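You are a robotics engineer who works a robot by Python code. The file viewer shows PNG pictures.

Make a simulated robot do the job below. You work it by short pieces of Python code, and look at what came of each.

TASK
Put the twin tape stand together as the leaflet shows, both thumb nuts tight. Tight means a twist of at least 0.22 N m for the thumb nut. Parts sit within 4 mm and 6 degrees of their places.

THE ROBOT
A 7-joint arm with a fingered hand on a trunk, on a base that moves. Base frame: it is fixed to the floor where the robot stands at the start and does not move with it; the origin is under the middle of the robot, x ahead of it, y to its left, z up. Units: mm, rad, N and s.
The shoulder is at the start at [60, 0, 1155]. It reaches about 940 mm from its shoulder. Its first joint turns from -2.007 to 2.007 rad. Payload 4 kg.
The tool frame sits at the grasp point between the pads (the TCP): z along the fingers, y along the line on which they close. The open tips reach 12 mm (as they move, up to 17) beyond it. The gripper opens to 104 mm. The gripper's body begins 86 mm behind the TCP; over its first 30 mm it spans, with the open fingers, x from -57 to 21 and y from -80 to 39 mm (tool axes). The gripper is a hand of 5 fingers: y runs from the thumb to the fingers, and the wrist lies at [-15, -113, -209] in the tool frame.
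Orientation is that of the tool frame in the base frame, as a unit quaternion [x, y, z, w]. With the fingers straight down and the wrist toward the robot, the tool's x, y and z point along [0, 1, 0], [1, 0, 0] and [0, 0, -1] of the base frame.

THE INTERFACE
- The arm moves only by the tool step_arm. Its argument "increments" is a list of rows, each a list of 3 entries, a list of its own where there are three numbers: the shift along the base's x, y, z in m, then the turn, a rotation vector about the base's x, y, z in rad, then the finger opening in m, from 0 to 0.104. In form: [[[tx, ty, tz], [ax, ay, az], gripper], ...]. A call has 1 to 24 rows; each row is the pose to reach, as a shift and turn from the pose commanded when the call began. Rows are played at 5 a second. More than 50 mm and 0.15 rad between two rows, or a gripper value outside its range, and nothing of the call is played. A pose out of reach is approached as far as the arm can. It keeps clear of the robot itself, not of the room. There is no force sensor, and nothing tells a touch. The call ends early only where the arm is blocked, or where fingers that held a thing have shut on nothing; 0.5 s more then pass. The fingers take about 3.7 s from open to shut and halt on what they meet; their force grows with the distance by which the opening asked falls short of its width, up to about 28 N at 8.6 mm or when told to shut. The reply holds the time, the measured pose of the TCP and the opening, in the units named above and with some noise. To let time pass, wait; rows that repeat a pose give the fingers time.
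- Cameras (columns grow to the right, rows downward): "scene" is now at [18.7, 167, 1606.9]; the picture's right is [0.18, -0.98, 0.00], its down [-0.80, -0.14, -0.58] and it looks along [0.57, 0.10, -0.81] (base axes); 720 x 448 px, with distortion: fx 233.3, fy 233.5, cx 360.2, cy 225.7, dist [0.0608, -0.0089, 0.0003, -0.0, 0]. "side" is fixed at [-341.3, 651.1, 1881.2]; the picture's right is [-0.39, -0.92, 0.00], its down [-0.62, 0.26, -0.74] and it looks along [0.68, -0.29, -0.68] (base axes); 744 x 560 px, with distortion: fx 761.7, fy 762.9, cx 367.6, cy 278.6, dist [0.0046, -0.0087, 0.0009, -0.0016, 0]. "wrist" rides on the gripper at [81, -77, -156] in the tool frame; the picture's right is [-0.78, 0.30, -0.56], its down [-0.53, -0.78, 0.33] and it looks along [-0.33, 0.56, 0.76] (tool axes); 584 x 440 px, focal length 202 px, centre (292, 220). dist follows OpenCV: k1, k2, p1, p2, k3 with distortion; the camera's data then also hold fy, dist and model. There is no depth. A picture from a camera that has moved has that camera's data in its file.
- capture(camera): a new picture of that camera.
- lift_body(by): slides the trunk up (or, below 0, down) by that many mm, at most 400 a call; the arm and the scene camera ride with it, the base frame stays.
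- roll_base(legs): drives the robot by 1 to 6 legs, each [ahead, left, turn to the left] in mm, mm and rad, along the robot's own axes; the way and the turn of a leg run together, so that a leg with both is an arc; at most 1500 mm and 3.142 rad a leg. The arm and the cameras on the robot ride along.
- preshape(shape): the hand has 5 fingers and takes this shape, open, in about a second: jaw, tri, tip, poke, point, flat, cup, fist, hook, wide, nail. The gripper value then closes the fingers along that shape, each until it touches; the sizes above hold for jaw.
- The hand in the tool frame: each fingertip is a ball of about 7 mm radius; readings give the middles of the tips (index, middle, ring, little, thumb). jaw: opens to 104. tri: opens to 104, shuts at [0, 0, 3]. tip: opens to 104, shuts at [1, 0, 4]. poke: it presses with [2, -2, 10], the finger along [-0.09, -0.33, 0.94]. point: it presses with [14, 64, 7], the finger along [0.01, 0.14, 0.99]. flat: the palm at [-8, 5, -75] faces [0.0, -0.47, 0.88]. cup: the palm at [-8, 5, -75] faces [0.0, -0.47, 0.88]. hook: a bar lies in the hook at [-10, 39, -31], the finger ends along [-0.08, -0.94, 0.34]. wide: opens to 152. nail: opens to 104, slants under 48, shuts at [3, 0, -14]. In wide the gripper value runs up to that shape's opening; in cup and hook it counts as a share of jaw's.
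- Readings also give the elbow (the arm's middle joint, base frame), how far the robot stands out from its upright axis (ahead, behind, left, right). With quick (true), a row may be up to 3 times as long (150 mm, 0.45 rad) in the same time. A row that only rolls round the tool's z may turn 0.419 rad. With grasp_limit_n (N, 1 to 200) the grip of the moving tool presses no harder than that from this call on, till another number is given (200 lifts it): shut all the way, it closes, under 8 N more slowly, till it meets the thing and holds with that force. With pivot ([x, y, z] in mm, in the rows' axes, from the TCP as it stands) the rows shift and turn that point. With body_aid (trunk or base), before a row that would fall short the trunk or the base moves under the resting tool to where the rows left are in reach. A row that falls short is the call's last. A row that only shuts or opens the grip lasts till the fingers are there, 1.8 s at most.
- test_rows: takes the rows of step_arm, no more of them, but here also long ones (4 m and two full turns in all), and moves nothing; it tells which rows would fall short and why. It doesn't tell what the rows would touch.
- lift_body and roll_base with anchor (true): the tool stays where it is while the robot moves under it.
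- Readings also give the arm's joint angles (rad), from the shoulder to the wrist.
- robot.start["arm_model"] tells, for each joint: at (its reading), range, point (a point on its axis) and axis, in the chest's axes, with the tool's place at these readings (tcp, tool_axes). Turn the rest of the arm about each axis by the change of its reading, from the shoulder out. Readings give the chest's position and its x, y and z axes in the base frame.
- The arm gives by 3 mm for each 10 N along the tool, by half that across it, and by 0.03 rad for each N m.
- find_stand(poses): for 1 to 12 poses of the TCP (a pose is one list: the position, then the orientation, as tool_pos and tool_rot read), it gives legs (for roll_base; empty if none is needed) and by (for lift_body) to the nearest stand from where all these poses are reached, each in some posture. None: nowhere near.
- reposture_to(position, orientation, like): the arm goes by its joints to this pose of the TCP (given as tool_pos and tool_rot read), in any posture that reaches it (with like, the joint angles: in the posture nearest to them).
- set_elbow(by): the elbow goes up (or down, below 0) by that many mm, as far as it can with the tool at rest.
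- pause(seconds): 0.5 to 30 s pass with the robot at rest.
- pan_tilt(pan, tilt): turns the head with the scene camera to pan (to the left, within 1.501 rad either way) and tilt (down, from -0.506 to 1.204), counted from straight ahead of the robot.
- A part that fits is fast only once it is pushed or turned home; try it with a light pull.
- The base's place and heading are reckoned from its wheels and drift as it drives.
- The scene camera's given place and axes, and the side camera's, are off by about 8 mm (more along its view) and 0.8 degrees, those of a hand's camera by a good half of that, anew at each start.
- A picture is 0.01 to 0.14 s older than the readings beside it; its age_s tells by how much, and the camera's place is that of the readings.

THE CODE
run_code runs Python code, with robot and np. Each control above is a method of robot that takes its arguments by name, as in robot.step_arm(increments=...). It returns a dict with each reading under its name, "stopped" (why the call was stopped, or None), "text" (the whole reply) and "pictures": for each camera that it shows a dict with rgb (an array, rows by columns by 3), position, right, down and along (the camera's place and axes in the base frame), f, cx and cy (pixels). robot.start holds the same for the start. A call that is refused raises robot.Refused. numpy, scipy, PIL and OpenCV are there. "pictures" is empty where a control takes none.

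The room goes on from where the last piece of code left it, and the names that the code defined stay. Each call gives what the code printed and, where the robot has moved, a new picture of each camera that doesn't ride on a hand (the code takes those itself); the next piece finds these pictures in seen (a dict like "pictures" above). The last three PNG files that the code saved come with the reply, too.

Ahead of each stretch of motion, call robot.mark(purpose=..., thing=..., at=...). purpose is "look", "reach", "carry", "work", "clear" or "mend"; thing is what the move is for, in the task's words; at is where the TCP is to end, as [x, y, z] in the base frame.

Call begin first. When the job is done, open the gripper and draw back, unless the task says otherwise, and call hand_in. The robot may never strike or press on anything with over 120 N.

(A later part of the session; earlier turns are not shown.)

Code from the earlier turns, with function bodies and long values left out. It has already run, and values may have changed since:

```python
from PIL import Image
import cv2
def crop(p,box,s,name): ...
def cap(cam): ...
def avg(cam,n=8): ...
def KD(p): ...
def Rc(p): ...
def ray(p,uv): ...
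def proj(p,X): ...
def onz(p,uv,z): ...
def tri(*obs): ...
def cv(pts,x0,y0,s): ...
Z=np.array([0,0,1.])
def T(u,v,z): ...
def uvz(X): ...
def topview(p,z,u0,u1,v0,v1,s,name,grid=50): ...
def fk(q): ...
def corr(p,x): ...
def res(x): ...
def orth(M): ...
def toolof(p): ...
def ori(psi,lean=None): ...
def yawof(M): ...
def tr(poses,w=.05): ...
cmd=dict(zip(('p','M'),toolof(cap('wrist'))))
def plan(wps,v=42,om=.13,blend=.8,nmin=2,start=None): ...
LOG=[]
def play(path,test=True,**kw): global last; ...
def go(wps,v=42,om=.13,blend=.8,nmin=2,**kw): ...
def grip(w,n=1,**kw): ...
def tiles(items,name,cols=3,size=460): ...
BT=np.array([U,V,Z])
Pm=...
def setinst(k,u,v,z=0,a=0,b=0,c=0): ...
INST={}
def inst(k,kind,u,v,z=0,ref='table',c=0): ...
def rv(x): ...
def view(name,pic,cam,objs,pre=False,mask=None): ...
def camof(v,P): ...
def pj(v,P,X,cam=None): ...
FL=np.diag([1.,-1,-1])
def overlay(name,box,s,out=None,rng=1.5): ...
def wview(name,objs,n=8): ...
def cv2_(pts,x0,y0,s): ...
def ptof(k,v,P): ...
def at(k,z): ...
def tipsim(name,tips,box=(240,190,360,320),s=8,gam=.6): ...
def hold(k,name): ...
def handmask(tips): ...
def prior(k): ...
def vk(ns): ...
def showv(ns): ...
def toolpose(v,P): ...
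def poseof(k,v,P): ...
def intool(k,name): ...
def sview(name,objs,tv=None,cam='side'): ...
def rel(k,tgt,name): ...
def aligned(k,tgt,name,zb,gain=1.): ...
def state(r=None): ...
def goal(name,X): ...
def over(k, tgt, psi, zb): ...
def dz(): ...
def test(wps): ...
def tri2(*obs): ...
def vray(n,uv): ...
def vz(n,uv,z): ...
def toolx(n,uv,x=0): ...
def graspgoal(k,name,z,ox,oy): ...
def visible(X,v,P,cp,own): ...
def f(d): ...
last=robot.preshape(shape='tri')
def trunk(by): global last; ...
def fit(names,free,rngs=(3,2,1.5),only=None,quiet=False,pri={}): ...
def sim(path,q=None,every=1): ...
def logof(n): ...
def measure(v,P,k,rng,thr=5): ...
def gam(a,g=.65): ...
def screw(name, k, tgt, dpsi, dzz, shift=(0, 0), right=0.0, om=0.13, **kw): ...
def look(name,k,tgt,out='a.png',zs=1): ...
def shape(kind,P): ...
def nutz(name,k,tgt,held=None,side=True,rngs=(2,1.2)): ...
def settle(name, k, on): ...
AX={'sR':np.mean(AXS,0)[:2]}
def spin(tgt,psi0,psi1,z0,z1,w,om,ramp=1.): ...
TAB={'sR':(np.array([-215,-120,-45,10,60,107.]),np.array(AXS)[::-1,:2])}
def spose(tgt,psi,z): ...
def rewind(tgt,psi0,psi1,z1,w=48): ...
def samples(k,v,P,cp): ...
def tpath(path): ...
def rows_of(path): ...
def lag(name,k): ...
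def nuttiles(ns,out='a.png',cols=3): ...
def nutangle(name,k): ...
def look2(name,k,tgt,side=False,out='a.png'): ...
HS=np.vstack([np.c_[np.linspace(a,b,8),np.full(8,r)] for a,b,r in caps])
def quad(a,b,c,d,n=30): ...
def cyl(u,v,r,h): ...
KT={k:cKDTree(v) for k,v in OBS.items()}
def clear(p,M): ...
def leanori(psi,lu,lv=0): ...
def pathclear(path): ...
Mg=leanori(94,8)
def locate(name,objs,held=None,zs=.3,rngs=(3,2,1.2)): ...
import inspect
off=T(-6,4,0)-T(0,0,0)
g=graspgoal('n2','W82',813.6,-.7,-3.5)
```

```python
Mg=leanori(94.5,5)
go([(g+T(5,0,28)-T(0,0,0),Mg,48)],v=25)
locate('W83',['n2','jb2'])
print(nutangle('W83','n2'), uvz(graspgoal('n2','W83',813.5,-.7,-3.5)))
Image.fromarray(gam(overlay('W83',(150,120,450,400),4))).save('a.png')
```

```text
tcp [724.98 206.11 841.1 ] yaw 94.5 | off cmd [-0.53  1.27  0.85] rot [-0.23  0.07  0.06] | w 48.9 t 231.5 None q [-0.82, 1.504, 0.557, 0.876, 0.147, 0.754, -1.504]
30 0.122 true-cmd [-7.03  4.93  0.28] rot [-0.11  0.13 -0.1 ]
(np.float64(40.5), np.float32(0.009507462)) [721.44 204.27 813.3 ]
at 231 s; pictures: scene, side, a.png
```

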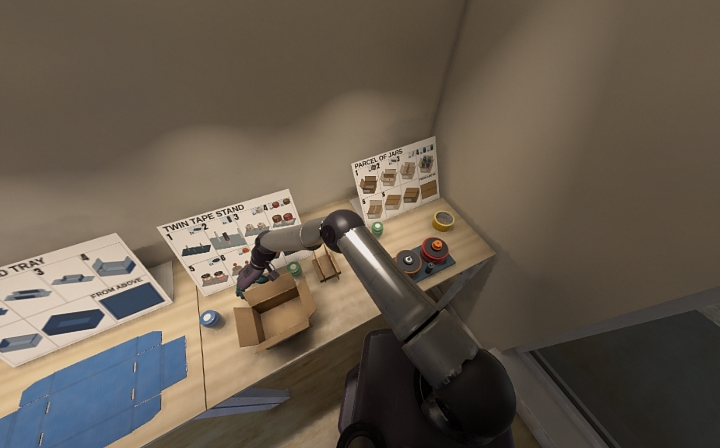

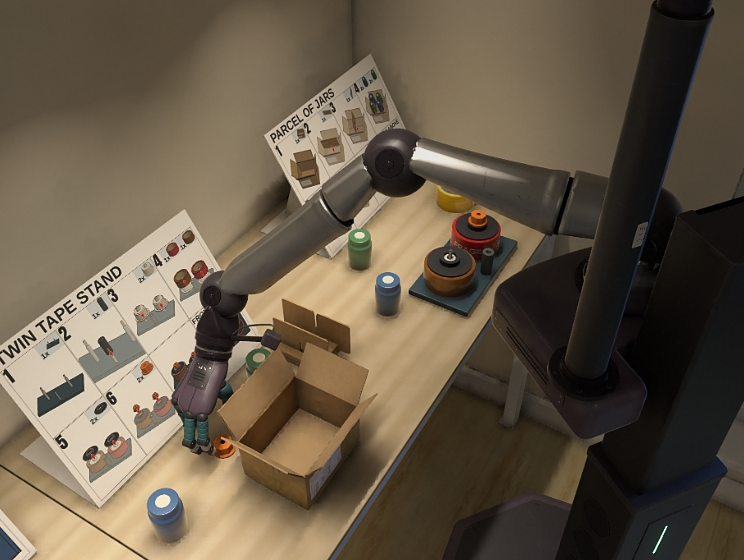

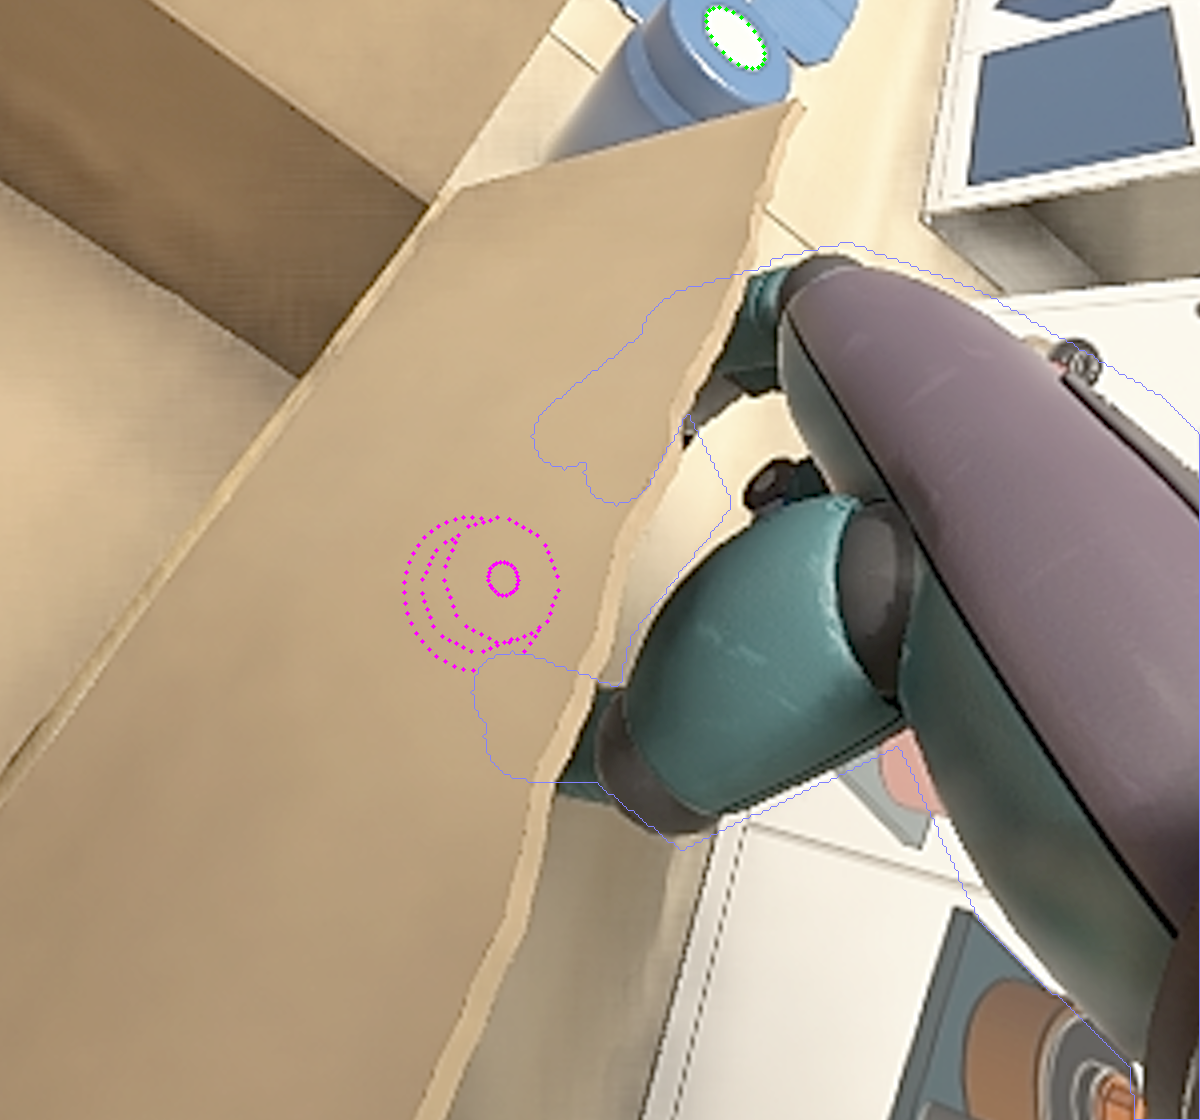

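```python
print(len(HS),HS[HS[:,0]>30].round())
g=(graspgoal('n2','W83',813.5,-.7,-3.5)+graspgoal('n2','W82',813.5,-.7,-3.5))/2;g[2]=813.2
print(uvz(g),clear(g+off,Mg))
X=(g+off+HS[:,:3]@Mg.T)@BT.T;d=KT['flap'].query(X)[0]-HS[:,3];i=np.argsort(d)[:8];print(np.c_[HS[i],d[i]].round())
im=avg('side');im=im['rgb'] if isinstance(im,dict) else im
Image.fromarray(gam(cv2.resize(np.asarray(im)[290:490,150:350].astype(np.uint8),None,fx=5,fy=5,interpolation=cv2.INTER_CUBIC))).save('a.png')
```

```text
120 [[  84.  -82. -163.   20.]
 [  85.  -83. -164.   20.]
 [  85.  -84. -166.   20.]
 [  86.  -85. -167.   20.]
 [  86.  -85. -168.   20.]
 [  87.  -86. -169.   20.]
 [  87.  -87. -171.   20.]
 [  88.  -88. -172.   20.]
 [  84.  -82. -163.    7.]
 [  73.  -82. -164.    7.]
 [  63.  -83. -166.    7.]
 [  52.  -83. -167.    7.]
 [  42.  -84. -168.    7.]
 [  31.  -84. -169.    7.]]
[709.73 204.97 813.2 ] {'flap': 7, 'lflap': 33, 'rflap': 73, 'fflap': 124, 'leaflet': 69, 'jg2': 52, 'jb2': 72, 'div': 138, 'jb': 304, 'jg': 373, 'L': 429, 'leaf2': 393}
[[ -15.  -65. -145.   44.    7.]
 [ -15.  -72. -154.   44.   11.]
 [   3.  -50. -120.   19.   12.]
 [   3.  -62. -125.   19.   13.]
 [   4.  -39. -116.   19.   13.]
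 [   4.  -27. -111.   19.   14.]
 [   4.  -15. -106.   19.   15.]
 [   4.   -3. -101.   19.   16.]]
at 231 s; pictures: a.png
```

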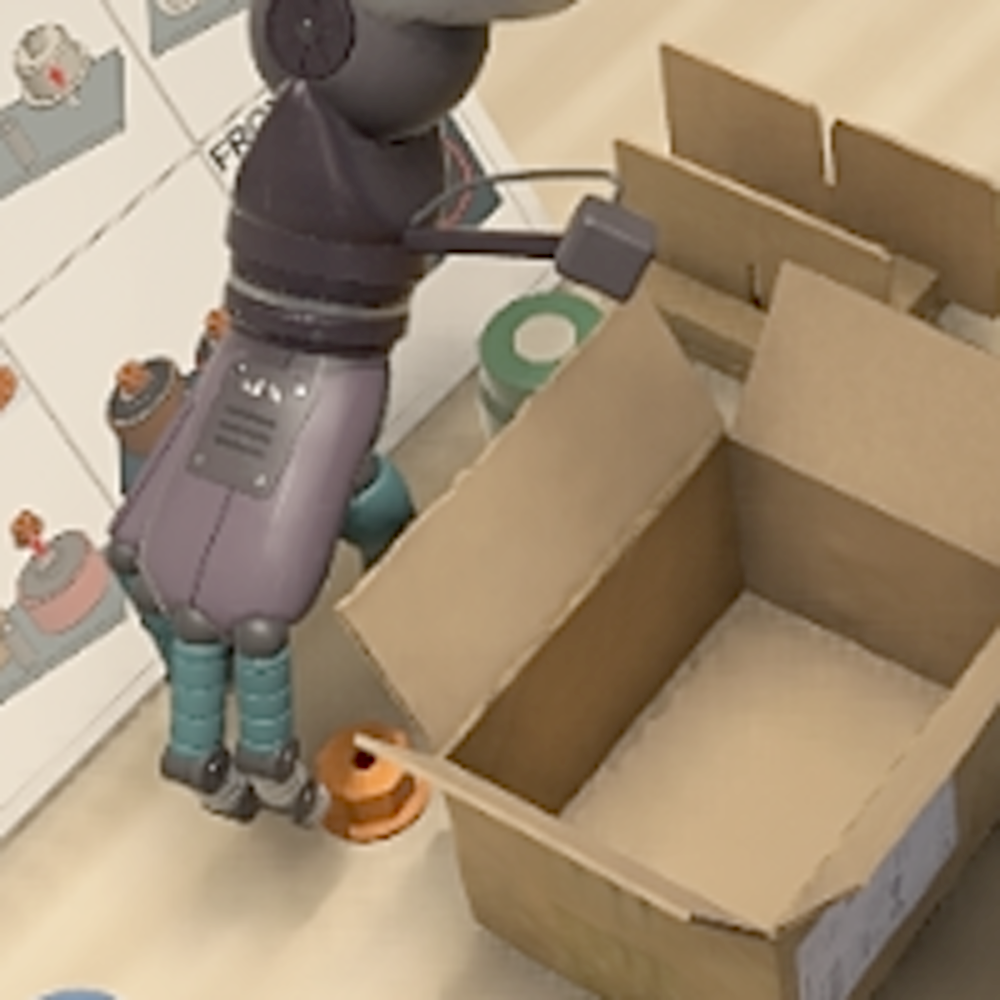

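```python
g=T(721.1,204.5,813.0);print(clear(g+off,Mg))
robot.mark(purpose='reach',thing='second thumb nut',at=[float(x) for x in g])
go([(g,Mg,48)],v=15)
grip(0,grasp_limit_n=10)
im=avg('side');im=im['rgb'] if isinstance(im,dict) else im
Image.fromarray(gam(cv2.resize(np.asarray(im)[290:490,150:350].astype(np.uint8),None,fx=5,fy=5,interpolation=cv2.INTER_CUBIC))).save('a.png')
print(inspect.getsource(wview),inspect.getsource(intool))
```

```text
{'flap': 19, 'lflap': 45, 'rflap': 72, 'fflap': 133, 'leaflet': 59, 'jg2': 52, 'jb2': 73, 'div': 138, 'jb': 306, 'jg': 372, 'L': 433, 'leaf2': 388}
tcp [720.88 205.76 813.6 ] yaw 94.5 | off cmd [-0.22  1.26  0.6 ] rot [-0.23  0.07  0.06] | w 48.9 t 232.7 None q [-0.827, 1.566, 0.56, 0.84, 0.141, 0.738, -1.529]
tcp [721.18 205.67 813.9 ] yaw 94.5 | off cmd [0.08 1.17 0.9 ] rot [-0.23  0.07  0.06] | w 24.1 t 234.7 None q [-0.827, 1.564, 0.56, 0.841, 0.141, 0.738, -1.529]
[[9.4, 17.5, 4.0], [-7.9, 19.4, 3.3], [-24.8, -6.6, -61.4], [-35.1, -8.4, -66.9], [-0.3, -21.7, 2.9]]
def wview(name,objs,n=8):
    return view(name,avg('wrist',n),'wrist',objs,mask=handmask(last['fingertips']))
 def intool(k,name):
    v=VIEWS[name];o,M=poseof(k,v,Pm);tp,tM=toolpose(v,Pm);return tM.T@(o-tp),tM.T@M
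at 235 s; pictures: scene, side, a.png
```

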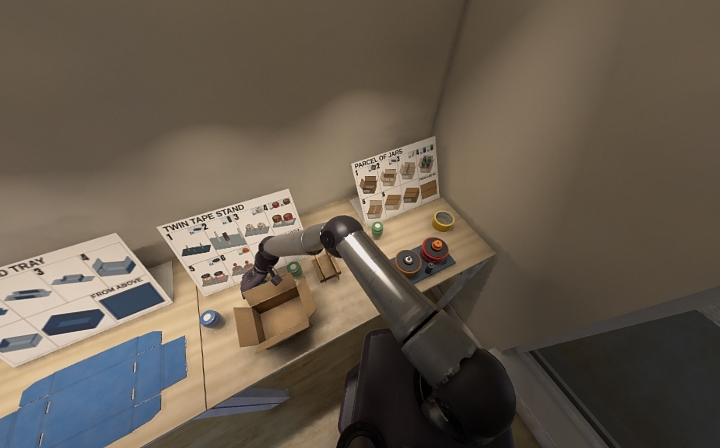

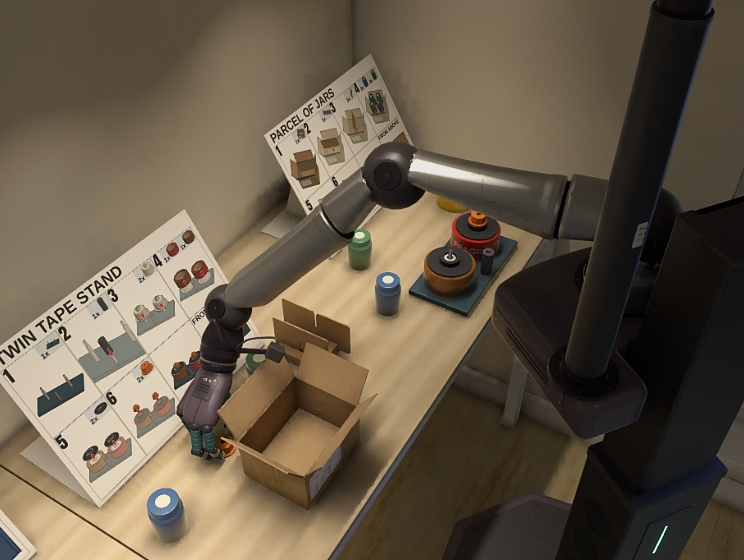

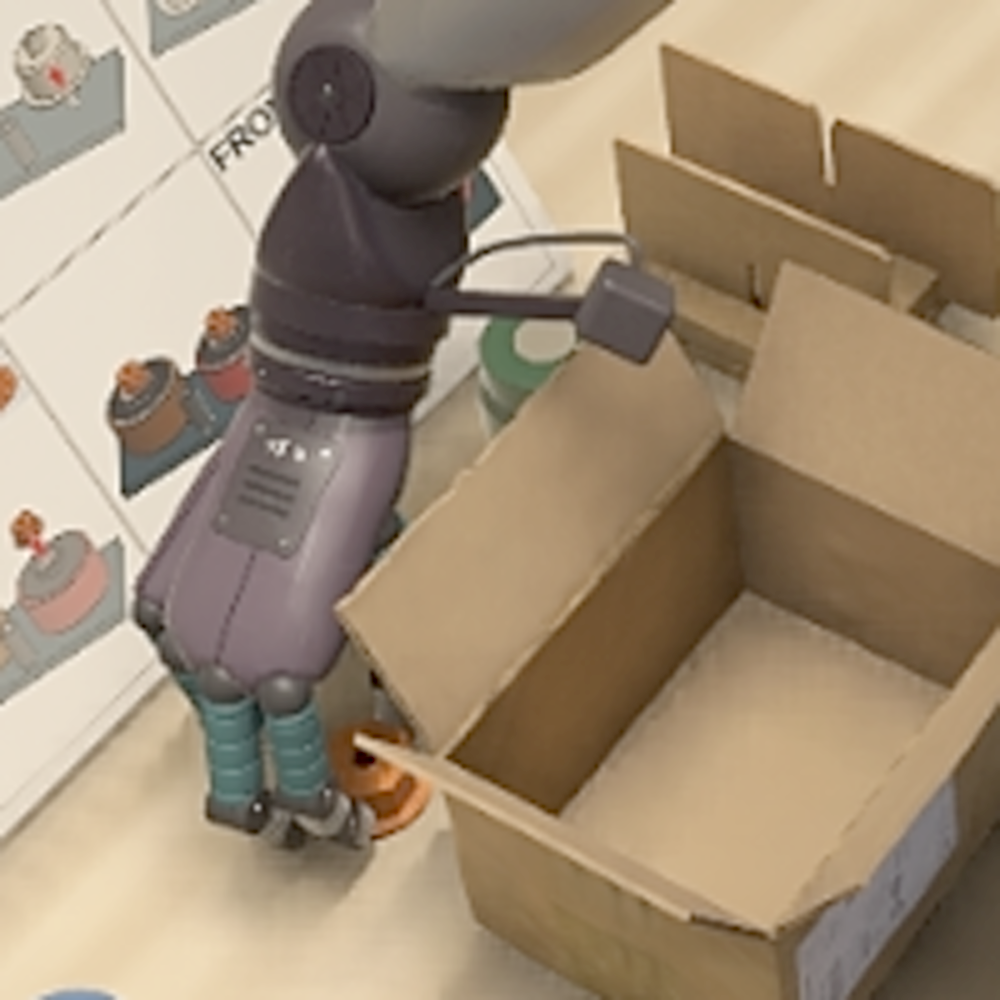

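```python
INST['n2H']=(INST['n2'][0],'tool')
tM=BT@cmd['M'];tp=uvz(cmd['p'])+[-6.7,4.7,.4]
o=tM.T@(np.array([Pm['n2.u'],Pm['n2.v'],Pm['zt']])-tp);Mo=tM.T@rv(Z*np.radians(4.5));Q=FL@Mo
setinst('n2H',*o,c=np.arctan2(Q[1,0],Q[0,0]));ax=Mo[:,2];Pm['n2H.a']=np.arcsin(ax[1]);Pm['n2H.b']=-np.arcsin(ax[0]);print(o,ax)
for z in (905,950,975,1000): print(z,test([(T(743,204,905),Mg),(T(743,204,z),Mg)]))
pL,ML=over('n2H','sL',105,905);print(uvz(pL))
wps=[(T(727,204.5,840),Mg),(T(741,204,905),Mg),(T(738,190,985),Mg),(T(690,40,1005),Mg),(pL+Z*70,ML),(pL,ML)]
print(robot.test_rows(increments=rows_of([(p,M,0) for p,M in wps]))['text'])
for c,r in LOG[-30:]: print(uvz(c['p']).round(1),round(yawof(c['M'])),c['w'],r['width'],np.round(r['joint angles'],2) if 'joint angles' in r else '',r.get('chest position'))
```

```text
[-1.8  -3.59 12.66] [ 0.09  0.01 -1.  ]
905 every row is in reach
950 every row is in reach
975 every row is in reach
1000 every row is in reach
[ 569.78 -346.36  917.8 ]
every row is in reach
fingertips at the last pose, as now bent (base frame): [[645.0, 61.0, 916.0], [654.0, 75.0, 915.0], [688.0, 77.0, 979.0], [696.0, 85.0, 983.0], [681.0, 44.0, 916.0]]
[ 574.6 -482.7  898.1] -120 0.0 21.4 [ 0.09  1.35  0.34  1.44  1.74 -1.06 -0.53] [206.7, 2.4, 1341.1]
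[ 578.3 -481.6  897.6] 145 0.0 23.9 [ 0.29  1.64  0.62  0.73  2.51 -1.62  0.12] [206.6, 0.7, 1338.3]
[ 578.2 -481.1  900. ] 107 50 50.8 [ 0.59  1.75  1.09  0.88 -0.89  1.51 -2.35] [207.4, 0.1, 1338.9]
[ 577.9 -479.6  899.3] 107 0 23.9 [ 0.59  1.75  1.09  0.88 -0.89  1.51 -2.35] [207.2, 0.1, 1338.9]
[ 578.2 -483.8  898.5] 10 0 23.6 [ 0.93  1.52  0.8   1.56 -0.79  0.21 -0.88] [205.7, 0.8, 1337.4]
[ 576.7 -481.1  897.2] 145 0 23.0 [ 0.29  1.59  0.58  0.84  2.5  -1.52  0.18] [206.0, 1.5, 1339.3]
[ 577.7 -479.4  898. ] 113 48 47.9 [ 0.56  1.76  1.09  0.85 -0.93  1.56 -2.43] [206.2, 1.5, 1339.0]
[ 578.1 -479.8  898.3] 102 0 25.3 [ 0.61  1.76  1.1   0.89 -0.87  1.48 -2.28] [206.0, 1.6, 1339.0]
[ 578.2 -483.8  897.8] 10 0 23.9 [ 0.93  1.53  0.8   1.56 -0.81  0.21 -0.87] [206.1, 0.7, 1340.0]
[ 578.  -480.5  896.8] 102 0 24.9 [ 0.56  1.68  0.9   0.89  2.48 -1.41  0.78] [206.0, 1.5, 1339.9]
[ 578.1 -479.8  897.2] 102 48 47.6 [ 0.58  1.7   0.97  0.9  -0.74  1.42 -2.33] [207.1, 0.9, 1337.5]
[ 578.  -479.6  897.2] 105 0 25.2 [ 0.56  1.7   0.96  0.88 -0.75  1.45 -2.37] [207.2, 1.1, 1337.5]
[ 577.8 -484.4  896.8] -11 0 23.8 [ 0.73  1.37  0.54  1.68 -0.29 -0.19 -0.85] [206.3, 0.2, 1340.4]
[ 575.  -484.   896.4] -124 0 23.5 [ 0.24  1.4   0.51  1.46  1.59 -1.13 -0.45] [206.0, 0.9, 1339.5]
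[ 576.  -481.5  896.1] 169 0 23.9 [ 0.28  1.59  0.68  0.94  2.19 -1.52 -0.01] [205.7, 1.4, 1339.4]
[ 578.  -480.5  895.9] 102 0 23.9 [ 0.56  1.69  0.92  0.88  2.46 -1.42  0.79] [206.9, 0.9, 1341.5]
[ 577.9 -479.6  896. ] 107 48 48.7 [ 0.55  1.71  0.96  0.86 -0.76  1.47 -2.4 ] [206.1, 1.1, 1340.0]
[ 577.9 -479.5  896. ] 108 0 26.3 [ 0.55  1.71  0.96  0.86 -0.76  1.47 -2.42] [206.1, 1.4, 1340.0]
[ 578.9 -482.   895.8] 50 0 24.4 [ 0.86  1.66  0.94  1.24 -0.61  0.84 -1.68] [207.4, 1.1, 1339.3]
[ 577.9 -484.3  895.6] -6 0 24.4 [ 0.78  1.41  0.59  1.65 -0.35 -0.12 -0.92] [207.1, 1.0, 1339.2]
[ 576.4 -485.   895.4] -62 0 22.5 [ 0.36  1.3   0.35  1.77  0.62 -0.7  -0.57] [205.3, 0.2, 1340.6]
[ 575.  -484.2  895.2] -118 0 22.5 [ 0.26  1.39  0.51  1.5   1.51 -1.1  -0.46] [205.5, 1.0, 1339.0]
[ 575.5 -482.   895. ] -174 0 21.6 [ 0.26  1.55  0.65  1.07  2.04 -1.46 -0.14] [207.3, 0.7, 1338.5]
[ 575.8 -481.7  895. ] 176 0 20.1 [ 0.28  1.58  0.67  0.99  2.11 -1.51 -0.08] [207.3, 0.8, 1338.4]
[ 575.8 -481.7  895. ] 176 48 48.9 [ 0.28  1.58  0.68  0.98  2.12 -1.5  -0.07] [207.8, 0.8, 1338.5]
[ 624. -200. 1006.] -22 48.0 48.9 [ 0.03  1.04  0.65  2.18  0.68 -0.84 -0.78] [206.6, 2.6, 1340.7]
[ 748.  204. 1005.] 94 48.0 48.9 [-0.83  1.43  0.55  0.78  0.15  0.94 -1.41] [206.1, 3.6, 1339.4]
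[725.5 204.8 840.2] 94 48.0 48.9 [-0.82  1.5   0.56  0.88  0.15  0.75 -1.5 ] [205.6, 3.0, 1240.1]
[721.1 204.5 813. ] 94 48.0 48.9 [-0.83  1.57  0.56  0.84  0.14  0.74 -1.53] [205.6, 3.0, 1240.1]
[721.1 204.5 813. ] 94 0 24.1 [-0.83  1.56  0.56  0.84  0.14  0.74 -1.53] [205.6, 3.0, 1240.1]
at 235 s; pictures: scene, side
```

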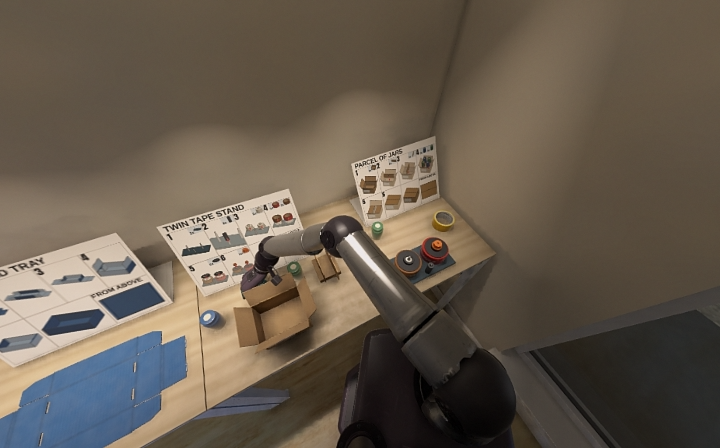

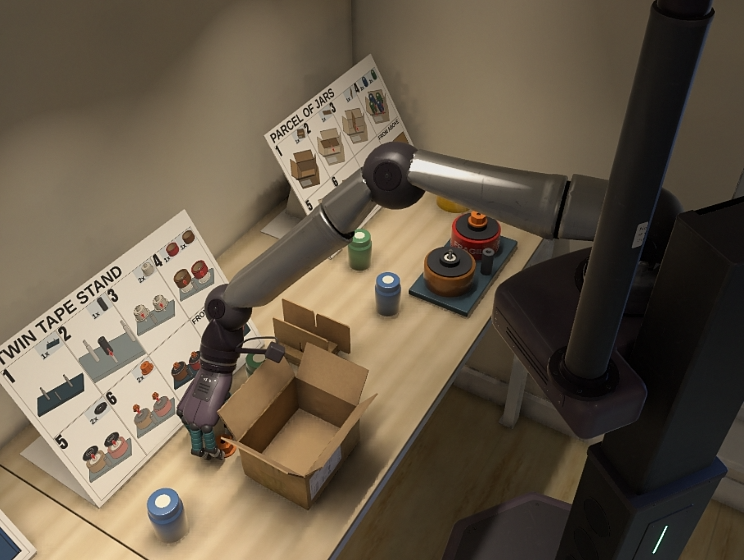

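```python
AX['sL']=np.array([576.5,-350.5])
ps,t=TAB['sR'];TAB['sL']=(ps,t-AX['sR']+AX['sL']);print(AX['sR'],TAB['sL'])
for dz in (0,-50,-100,-140):
  for psi0 in (95,110,125,140):
    p0,M0=spose('sL',psi0,899+dz)
    path=[(T(741,204,905),Mg,0),(T(690,40,1005+dz),Mg,0),(p0+Z*70,M0,0),(p0,M0,0)]+[(*spose('sL',a,897+dz),0) for a in np.arange(80,-301,-20)]
    print(dz,psi0,len(path),tpath(path))
```

```text
[ 576.94 -482.53] (array([-260., -215., -120.,  -45.,   10.,   60.,  107.]), array([[ 576.16, -349.77],
       [ 576.12, -350.93],
       [ 576.46, -352.09],
       [ 577.07, -351.09],
       [ 576.52, -350.33],
       [ 576.62, -349.59],
       [ 576.21, -348.96]]))
0 95 24 would fall short: row 23, 24 (row 23: the arm would meet the robot's body; short by 0.0 mm and 1.815 rad; another posture of the arm reaches the last 
0 110 24 would fall short: row 23, 24 (row 23: the arm would meet the robot's body; short by 1.0 mm and 1.815 rad; another posture of the arm reaches the last 
0 125 24 would fall short: row 23, 24 (row 23: the arm would meet the robot's body; short by 0.0 mm and 1.815 rad; another posture of the arm reaches the last 
0 140 24 would fall short: row 23, 24 (row 23: the arm would meet the robot's body; short by 0.0 mm and 1.815 rad; another posture of the arm reaches the last 
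-50 95 24 would fall short: row 23, 24 (row 23: the arm would meet the robot's body; short by 0.0 mm and 1.955 rad; another posture of the arm reaches the last 
-50 110 24 would fall short: row 23, 24 (row 23: the arm would meet the robot's body; short by 1.0 mm and 1.955 rad; another posture of the arm reaches the last 
-50 125 24 would fall short: row 23, 24 (row 23: the arm would meet the robot's body; short by 0.0 mm and 1.92 rad; another posture of the arm reaches the last p
-50 140 24 would fall short: row 23, 24 (row 23: the arm would meet the robot's body; short by 0.0 mm and 1.92 rad; another posture of the arm reaches the last p
-100 95 24 would fall short: row 23, 24 (row 23: the arm would meet the robot's body; short by 0.0 mm and 2.077 rad; another posture of the arm reaches the last 
-100 110 24 would fall short: row 23, 24 (row 23: the arm would meet the robot's body; short by 0.0 mm and 2.077 rad; another posture of the arm reaches the last 
-100 125 24 would fall short: row 23, 24 (row 23: the arm would meet the robot's body; short by 1.0 mm and 2.077 rad; another posture of the arm reaches the last 
-100 140 24 would fall short: row 23, 24 (row 23: the arm would meet the robot's body; short by 0.0 mm and 2.077 rad; another posture of the arm reaches the last 
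-140 95 24 would fall short: row 23, 24 (row 23: the arm would meet the robot's body; short by 0.0 mm and 2.199 rad; another posture of the arm reaches the last 
-140 110 24 would fall short: row 23, 24 (row 23: the arm would meet the robot's body; short by 0.0 mm and 2.199 rad; another posture of the arm reaches the last 
-140 125 24 would fall short: row 23, 24 (row 23: the arm would meet the robot's body; short by 1.0 mm and 2.199 rad; another posture of the arm reaches the last 
-140 140 24 would fall short: row 23, 24 (row 23: the arm would meet the robot's body; short by 1.0 mm and 2.199 rad; another posture of the arm reaches the last
at 235 s; pictures: scene, side
```

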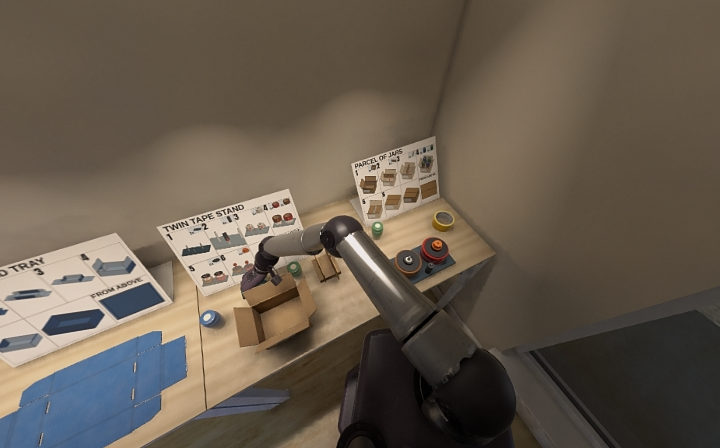

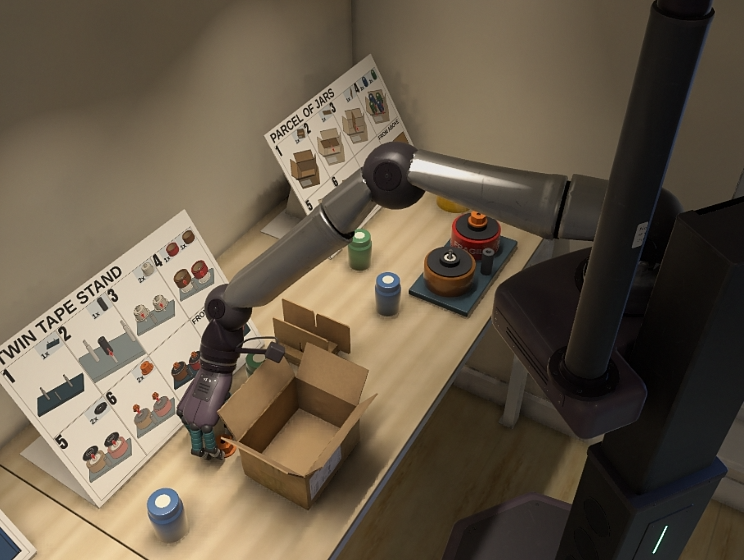

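```python
print([ (j['range']) for j in robot.start['arm_model']['joints']] if 'joints' in robot.start['arm_model'] else robot.start['arm_model'].keys())
pL,ML=over('n2H','sL',108,908);pL=pL+T(6.6,-2.5,-.5)-T(0,0,0);print(uvz(pL))
wps=[(T(724,204.5,838),Mg),(T(742,202,905),Mg),(T(746,160,985),Mg),(T(725,20,1005),Mg),(T(650,-170,1000),ML),(pL+Z*55,ML),(pL,ML)]
path=plan(wps,v=40);print(len(path),tpath(path))
print(pathclear([(p+off,m,w) for p,m,w in path]))
for p,m,w in path:
    c=clear(p+off,m);k=min(c,key=c.get);print(uvz(p).round(),k,c[k])
```

```text
dict_keys(['at', 'range', 'point', 'axis', 'slides', 'tcp', 'tool_axes'])
[ 576.21 -348.95  920.3 ]
22 every row is in reach
{'flap': 19, 'lflap': 46, 'rflap': 66, 'fflap': 139, 'leaflet': 62, 'jg2': 60, 'jb2': 74, 'div': 106, 'jb': 88, 'jg': 146, 'L': 6, 'leaf2': 256}
[723. 204. 823.] flap 21
[728. 204. 851.] flap 19
[737. 202. 889.] flap 28
[743. 191. 925.] flap 32
[745. 173. 959.] flap 34
[744. 148. 984.] flap 46
[739. 111. 992.] flap 48
[733.  73. 997.] flap 49
[ 727.   35. 1003.] flap 50
[ 716.   -2. 1004.] flap 61
[ 702.  -39. 1003.] rflap 68
[ 687.  -75. 1002.] rflap 89
[ 673. -112. 1002.] div 106
[ 659. -148. 1000.] div 109
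[ 644. -184.  998.] jb 107
[ 629. -220.  993.] jb 102
[ 615. -256.  988.] L 93
[ 600. -292.  983.] L 72
[ 585. -327.  977.] L 62
[ 577. -347.  957.] L 42
[ 576. -349.  930.] L 15
[ 576. -349.  920.] L 6
at 235 s; pictures: scene, side
```

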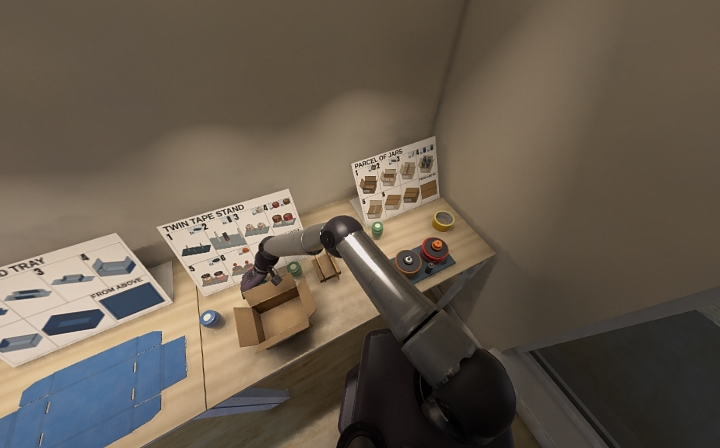

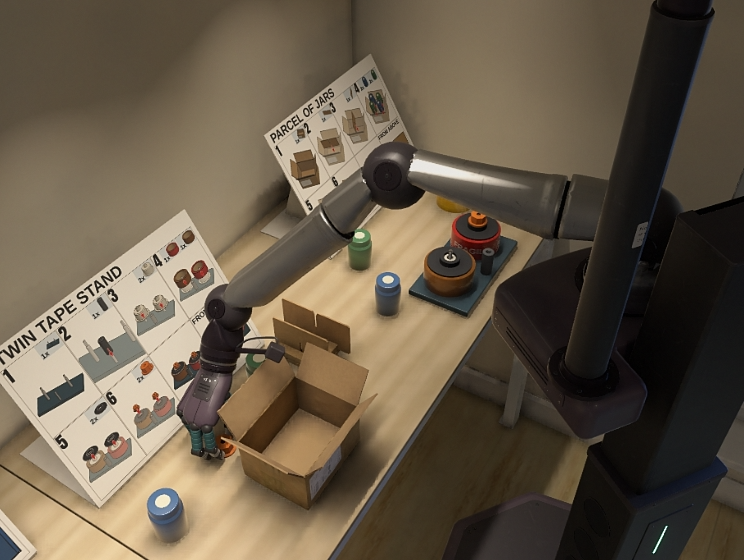

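```python
robot.mark(purpose='carry',thing='second thumb nut',at=[float(x) for x in pL-Z*20])
play(path)
r=look('W84','n2H','sL',zs=1.5)
```

```text
tcp [ 575.38 -348.62  921.6 ] yaw 108.3 | off cmd [-0.83  0.33  1.3 ] rot [ 0.1  -0.04  0.36] | w 24.5 t 239.9 None q [0.269, 1.129, 0.461, 1.431, -0.082, 1.21, -2.377]
497 0.251 true-cmd [-7.93  1.31  0.52] rot [0.12 0.05 0.17]
n 85 cost/n 0.093 n2H.u=-2.42±0.36 n2H.v=-4.26±0.42 n2H.z=12.61±0.67 n2H.a=1.50°±1.08 n2H.b=-5.00°±0.69 n2H.c=-179.90°±2.21
n2H bottom [ 570.81 -351.16  908.  ] target-bottom [  0.54   1.6  -92.9 ] lean(deg,u,v) [-0.31  0.93] true tcp [ 568.28 -347.64  920.82]
   nut angle mod45 18.3 [8.6, 18.0, 3.9] [-9.1, 19.1, 3.9] [-0.3, -21.7, 2.9]
at 240 s; pictures: scene, side, a.png
```

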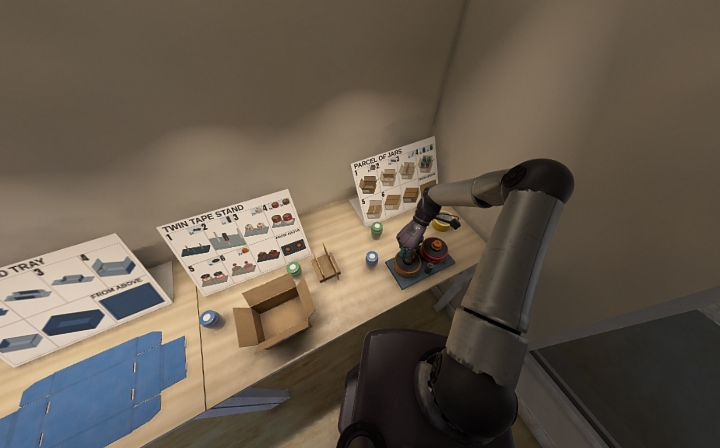

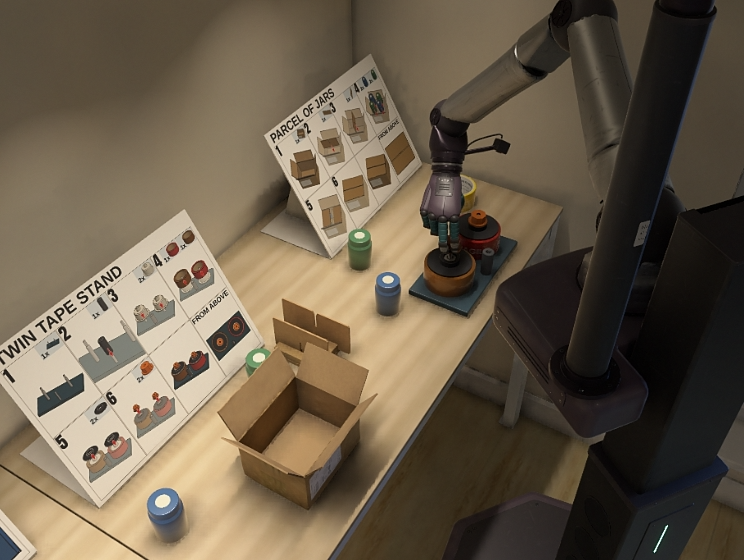

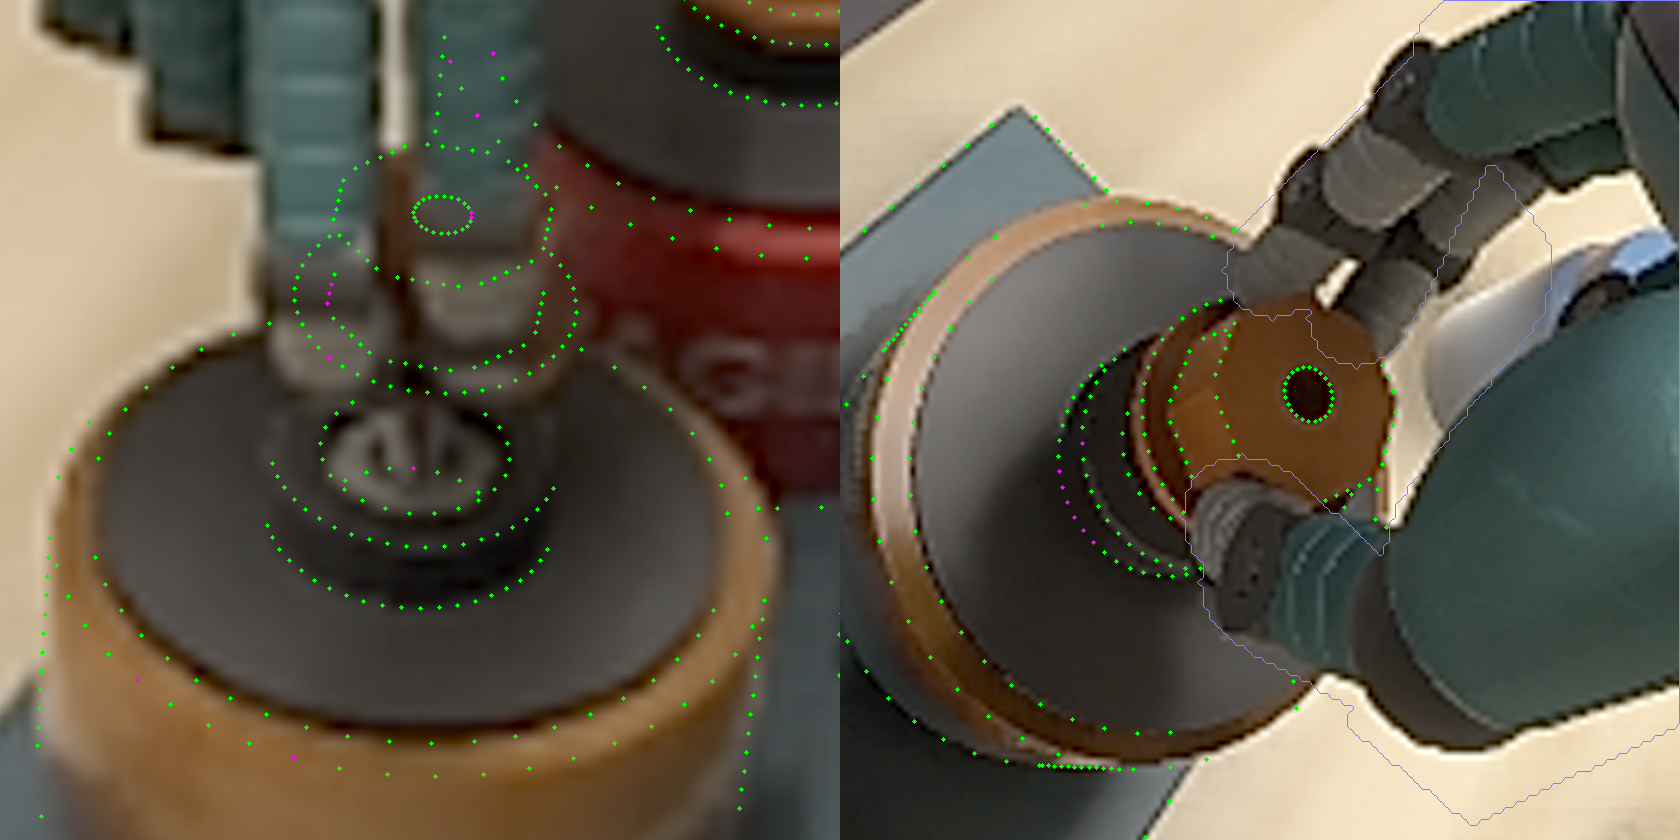

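```python
p,M=aligned('n2H','sL','W84',901,gain=.6)
go([(p,M)],v=8)
r=look('W85','n2H','sL',zs=.5)
```

```text
n2H bottom [ 570.81 -351.16  908.  ] target-bottom [  0.54   1.6  -92.9 ] lean(deg,u,v) [-0.31  0.93] true tcp [ 568.28 -347.64  920.82]
tcp [ 575.75 -347.77  914.7 ] yaw 108.3 | off cmd [-1.05 -0.3   1.37] rot [ 0.14 -0.1   0.33] | w 24.4 t 240.8 None q [0.265, 1.152, 0.461, 1.414, -0.082, 1.215, -2.381]
471 0.257 true-cmd [-7.18  1.08  1.06] rot [0.24 0.12 0.16]
n 82 cost/n 0.112 n2H.u=-2.25±0.29 n2H.v=-4.51±0.37 n2H.z=12.59±0.42 n2H.a=1.86°±1.14 n2H.b=-5.05°±0.78 n2H.c=-179.73°±2.17
n2H bottom [ 572.02 -350.06  901.57] target-bottom [ -0.66   0.5  -86.46] lean(deg,u,v) [-0.21  0.57] true tcp [ 569.61 -346.4   914.4 ]
   nut angle mod45 18.5 [9.2, 17.2, 4.5] [-9.1, 19.1, 3.9] [-0.3, -21.7, 2.9]
at 241 s; pictures: scene, side, a.png
```

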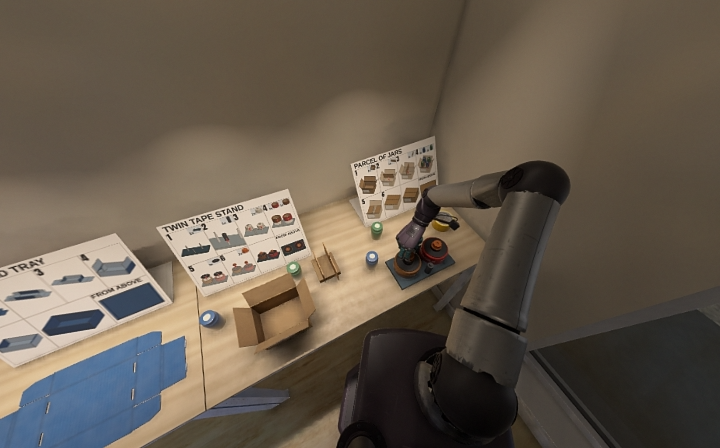

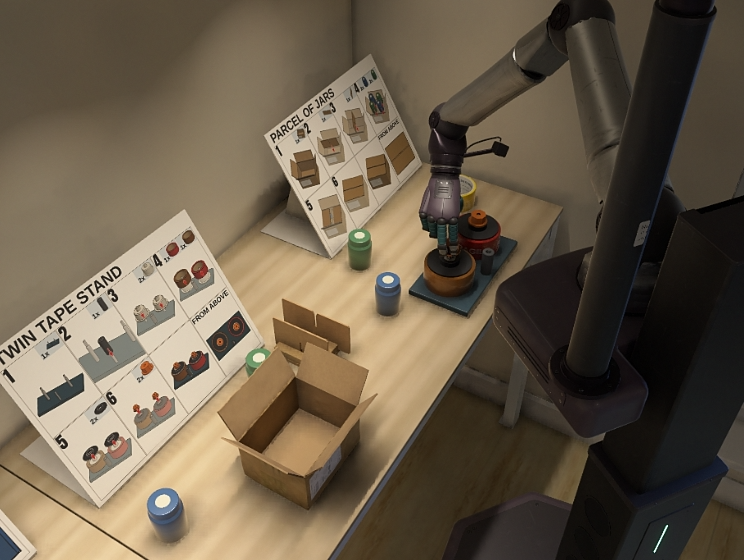

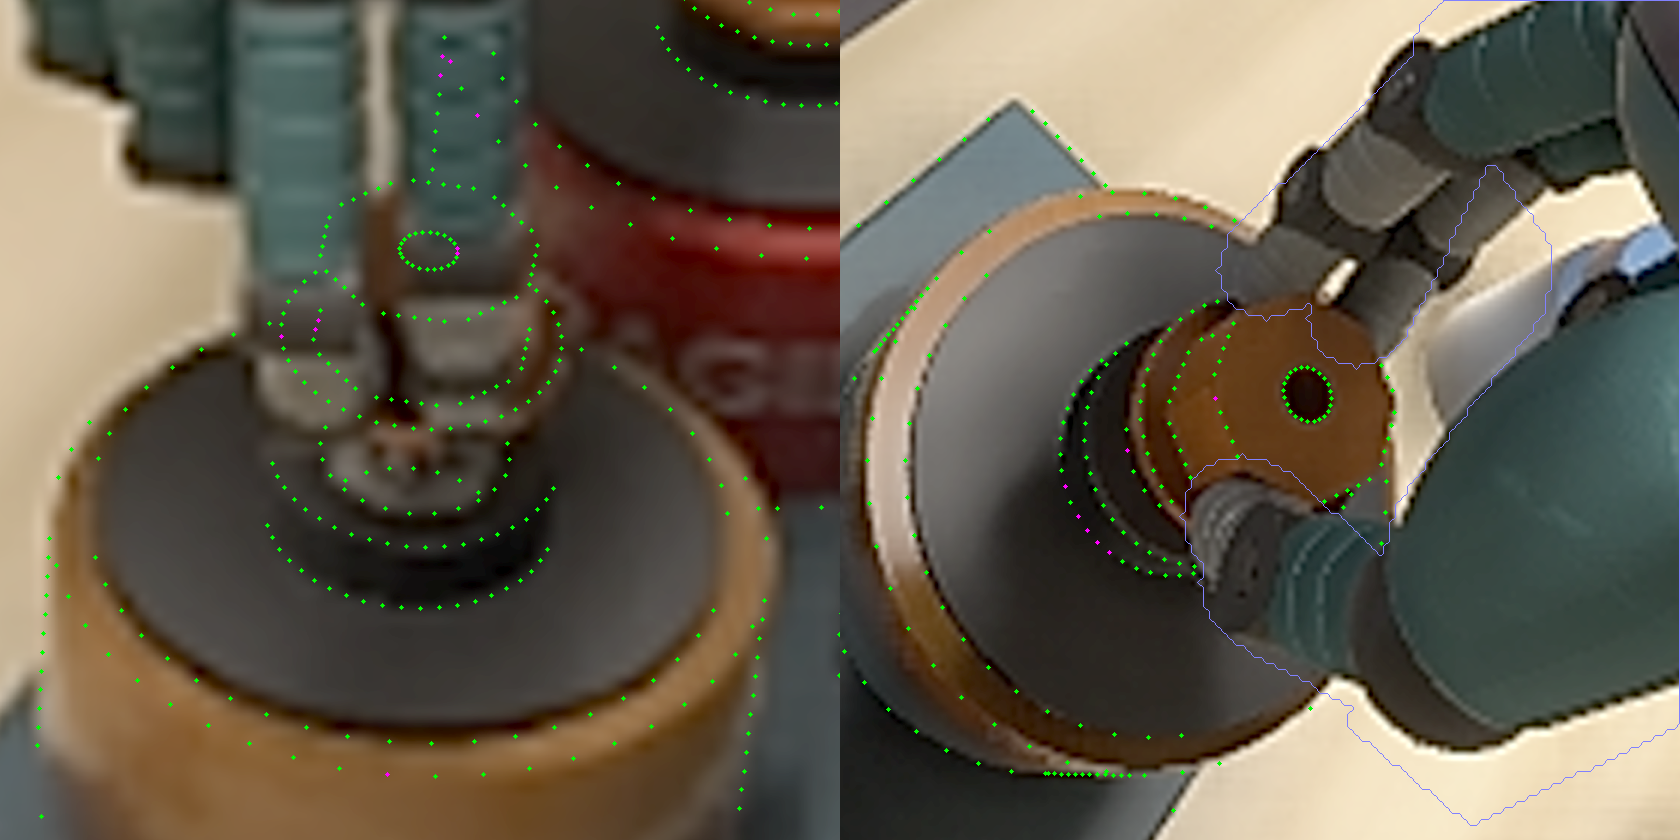

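```python
p,M=aligned('n2H','sL','W85',889,gain=0)
play([(p+Z*dz,M,0) for dz in (11.3,9.5,7.5,5,2.5,.7,0)])
r=look('W86','n2H','sL',zs=.5)
```

```text
n2H bottom [ 572.02 -350.06  901.57] target-bottom [ -0.66   0.5  -86.46] lean(deg,u,v) [-0.21  0.57] true tcp [ 569.61 -346.4   914.4 ]
tcp [ 575.56 -347.51  903.3 ] yaw 108.2 | off cmd [-0.57 -0.54  2.53] rot [-0.07  0.06  0.24] | w 23.7 t 242.4 None q [0.262, 1.18, 0.456, 1.401, -0.089, 1.199, -2.384]
432 0.246 true-cmd [-6.7   1.02  1.64] rot [0.07 0.06 0.2 ]
n 84 cost/n 0.125 n2H.u=-1.19±0.33 n2H.v=-4.59±0.39 n2H.z=12.53±0.44 n2H.a=1.43°±1.27 n2H.b=-3.67°±1.05 n2H.c=-178.76°±2.24
n2H bottom [ 570.87 -350.07  889.74] target-bottom [  0.48   0.51 -74.64] lean(deg,u,v) [1.17 0.78] true tcp [ 569.42 -345.96  902.41]
   nut angle mod45 19.5 [9.2, 17.9, 3.4] [-8.8, 16.0, 3.8] [0.0, -22.3, 3.6]
at 242 s; pictures: scene, side, a.png
```

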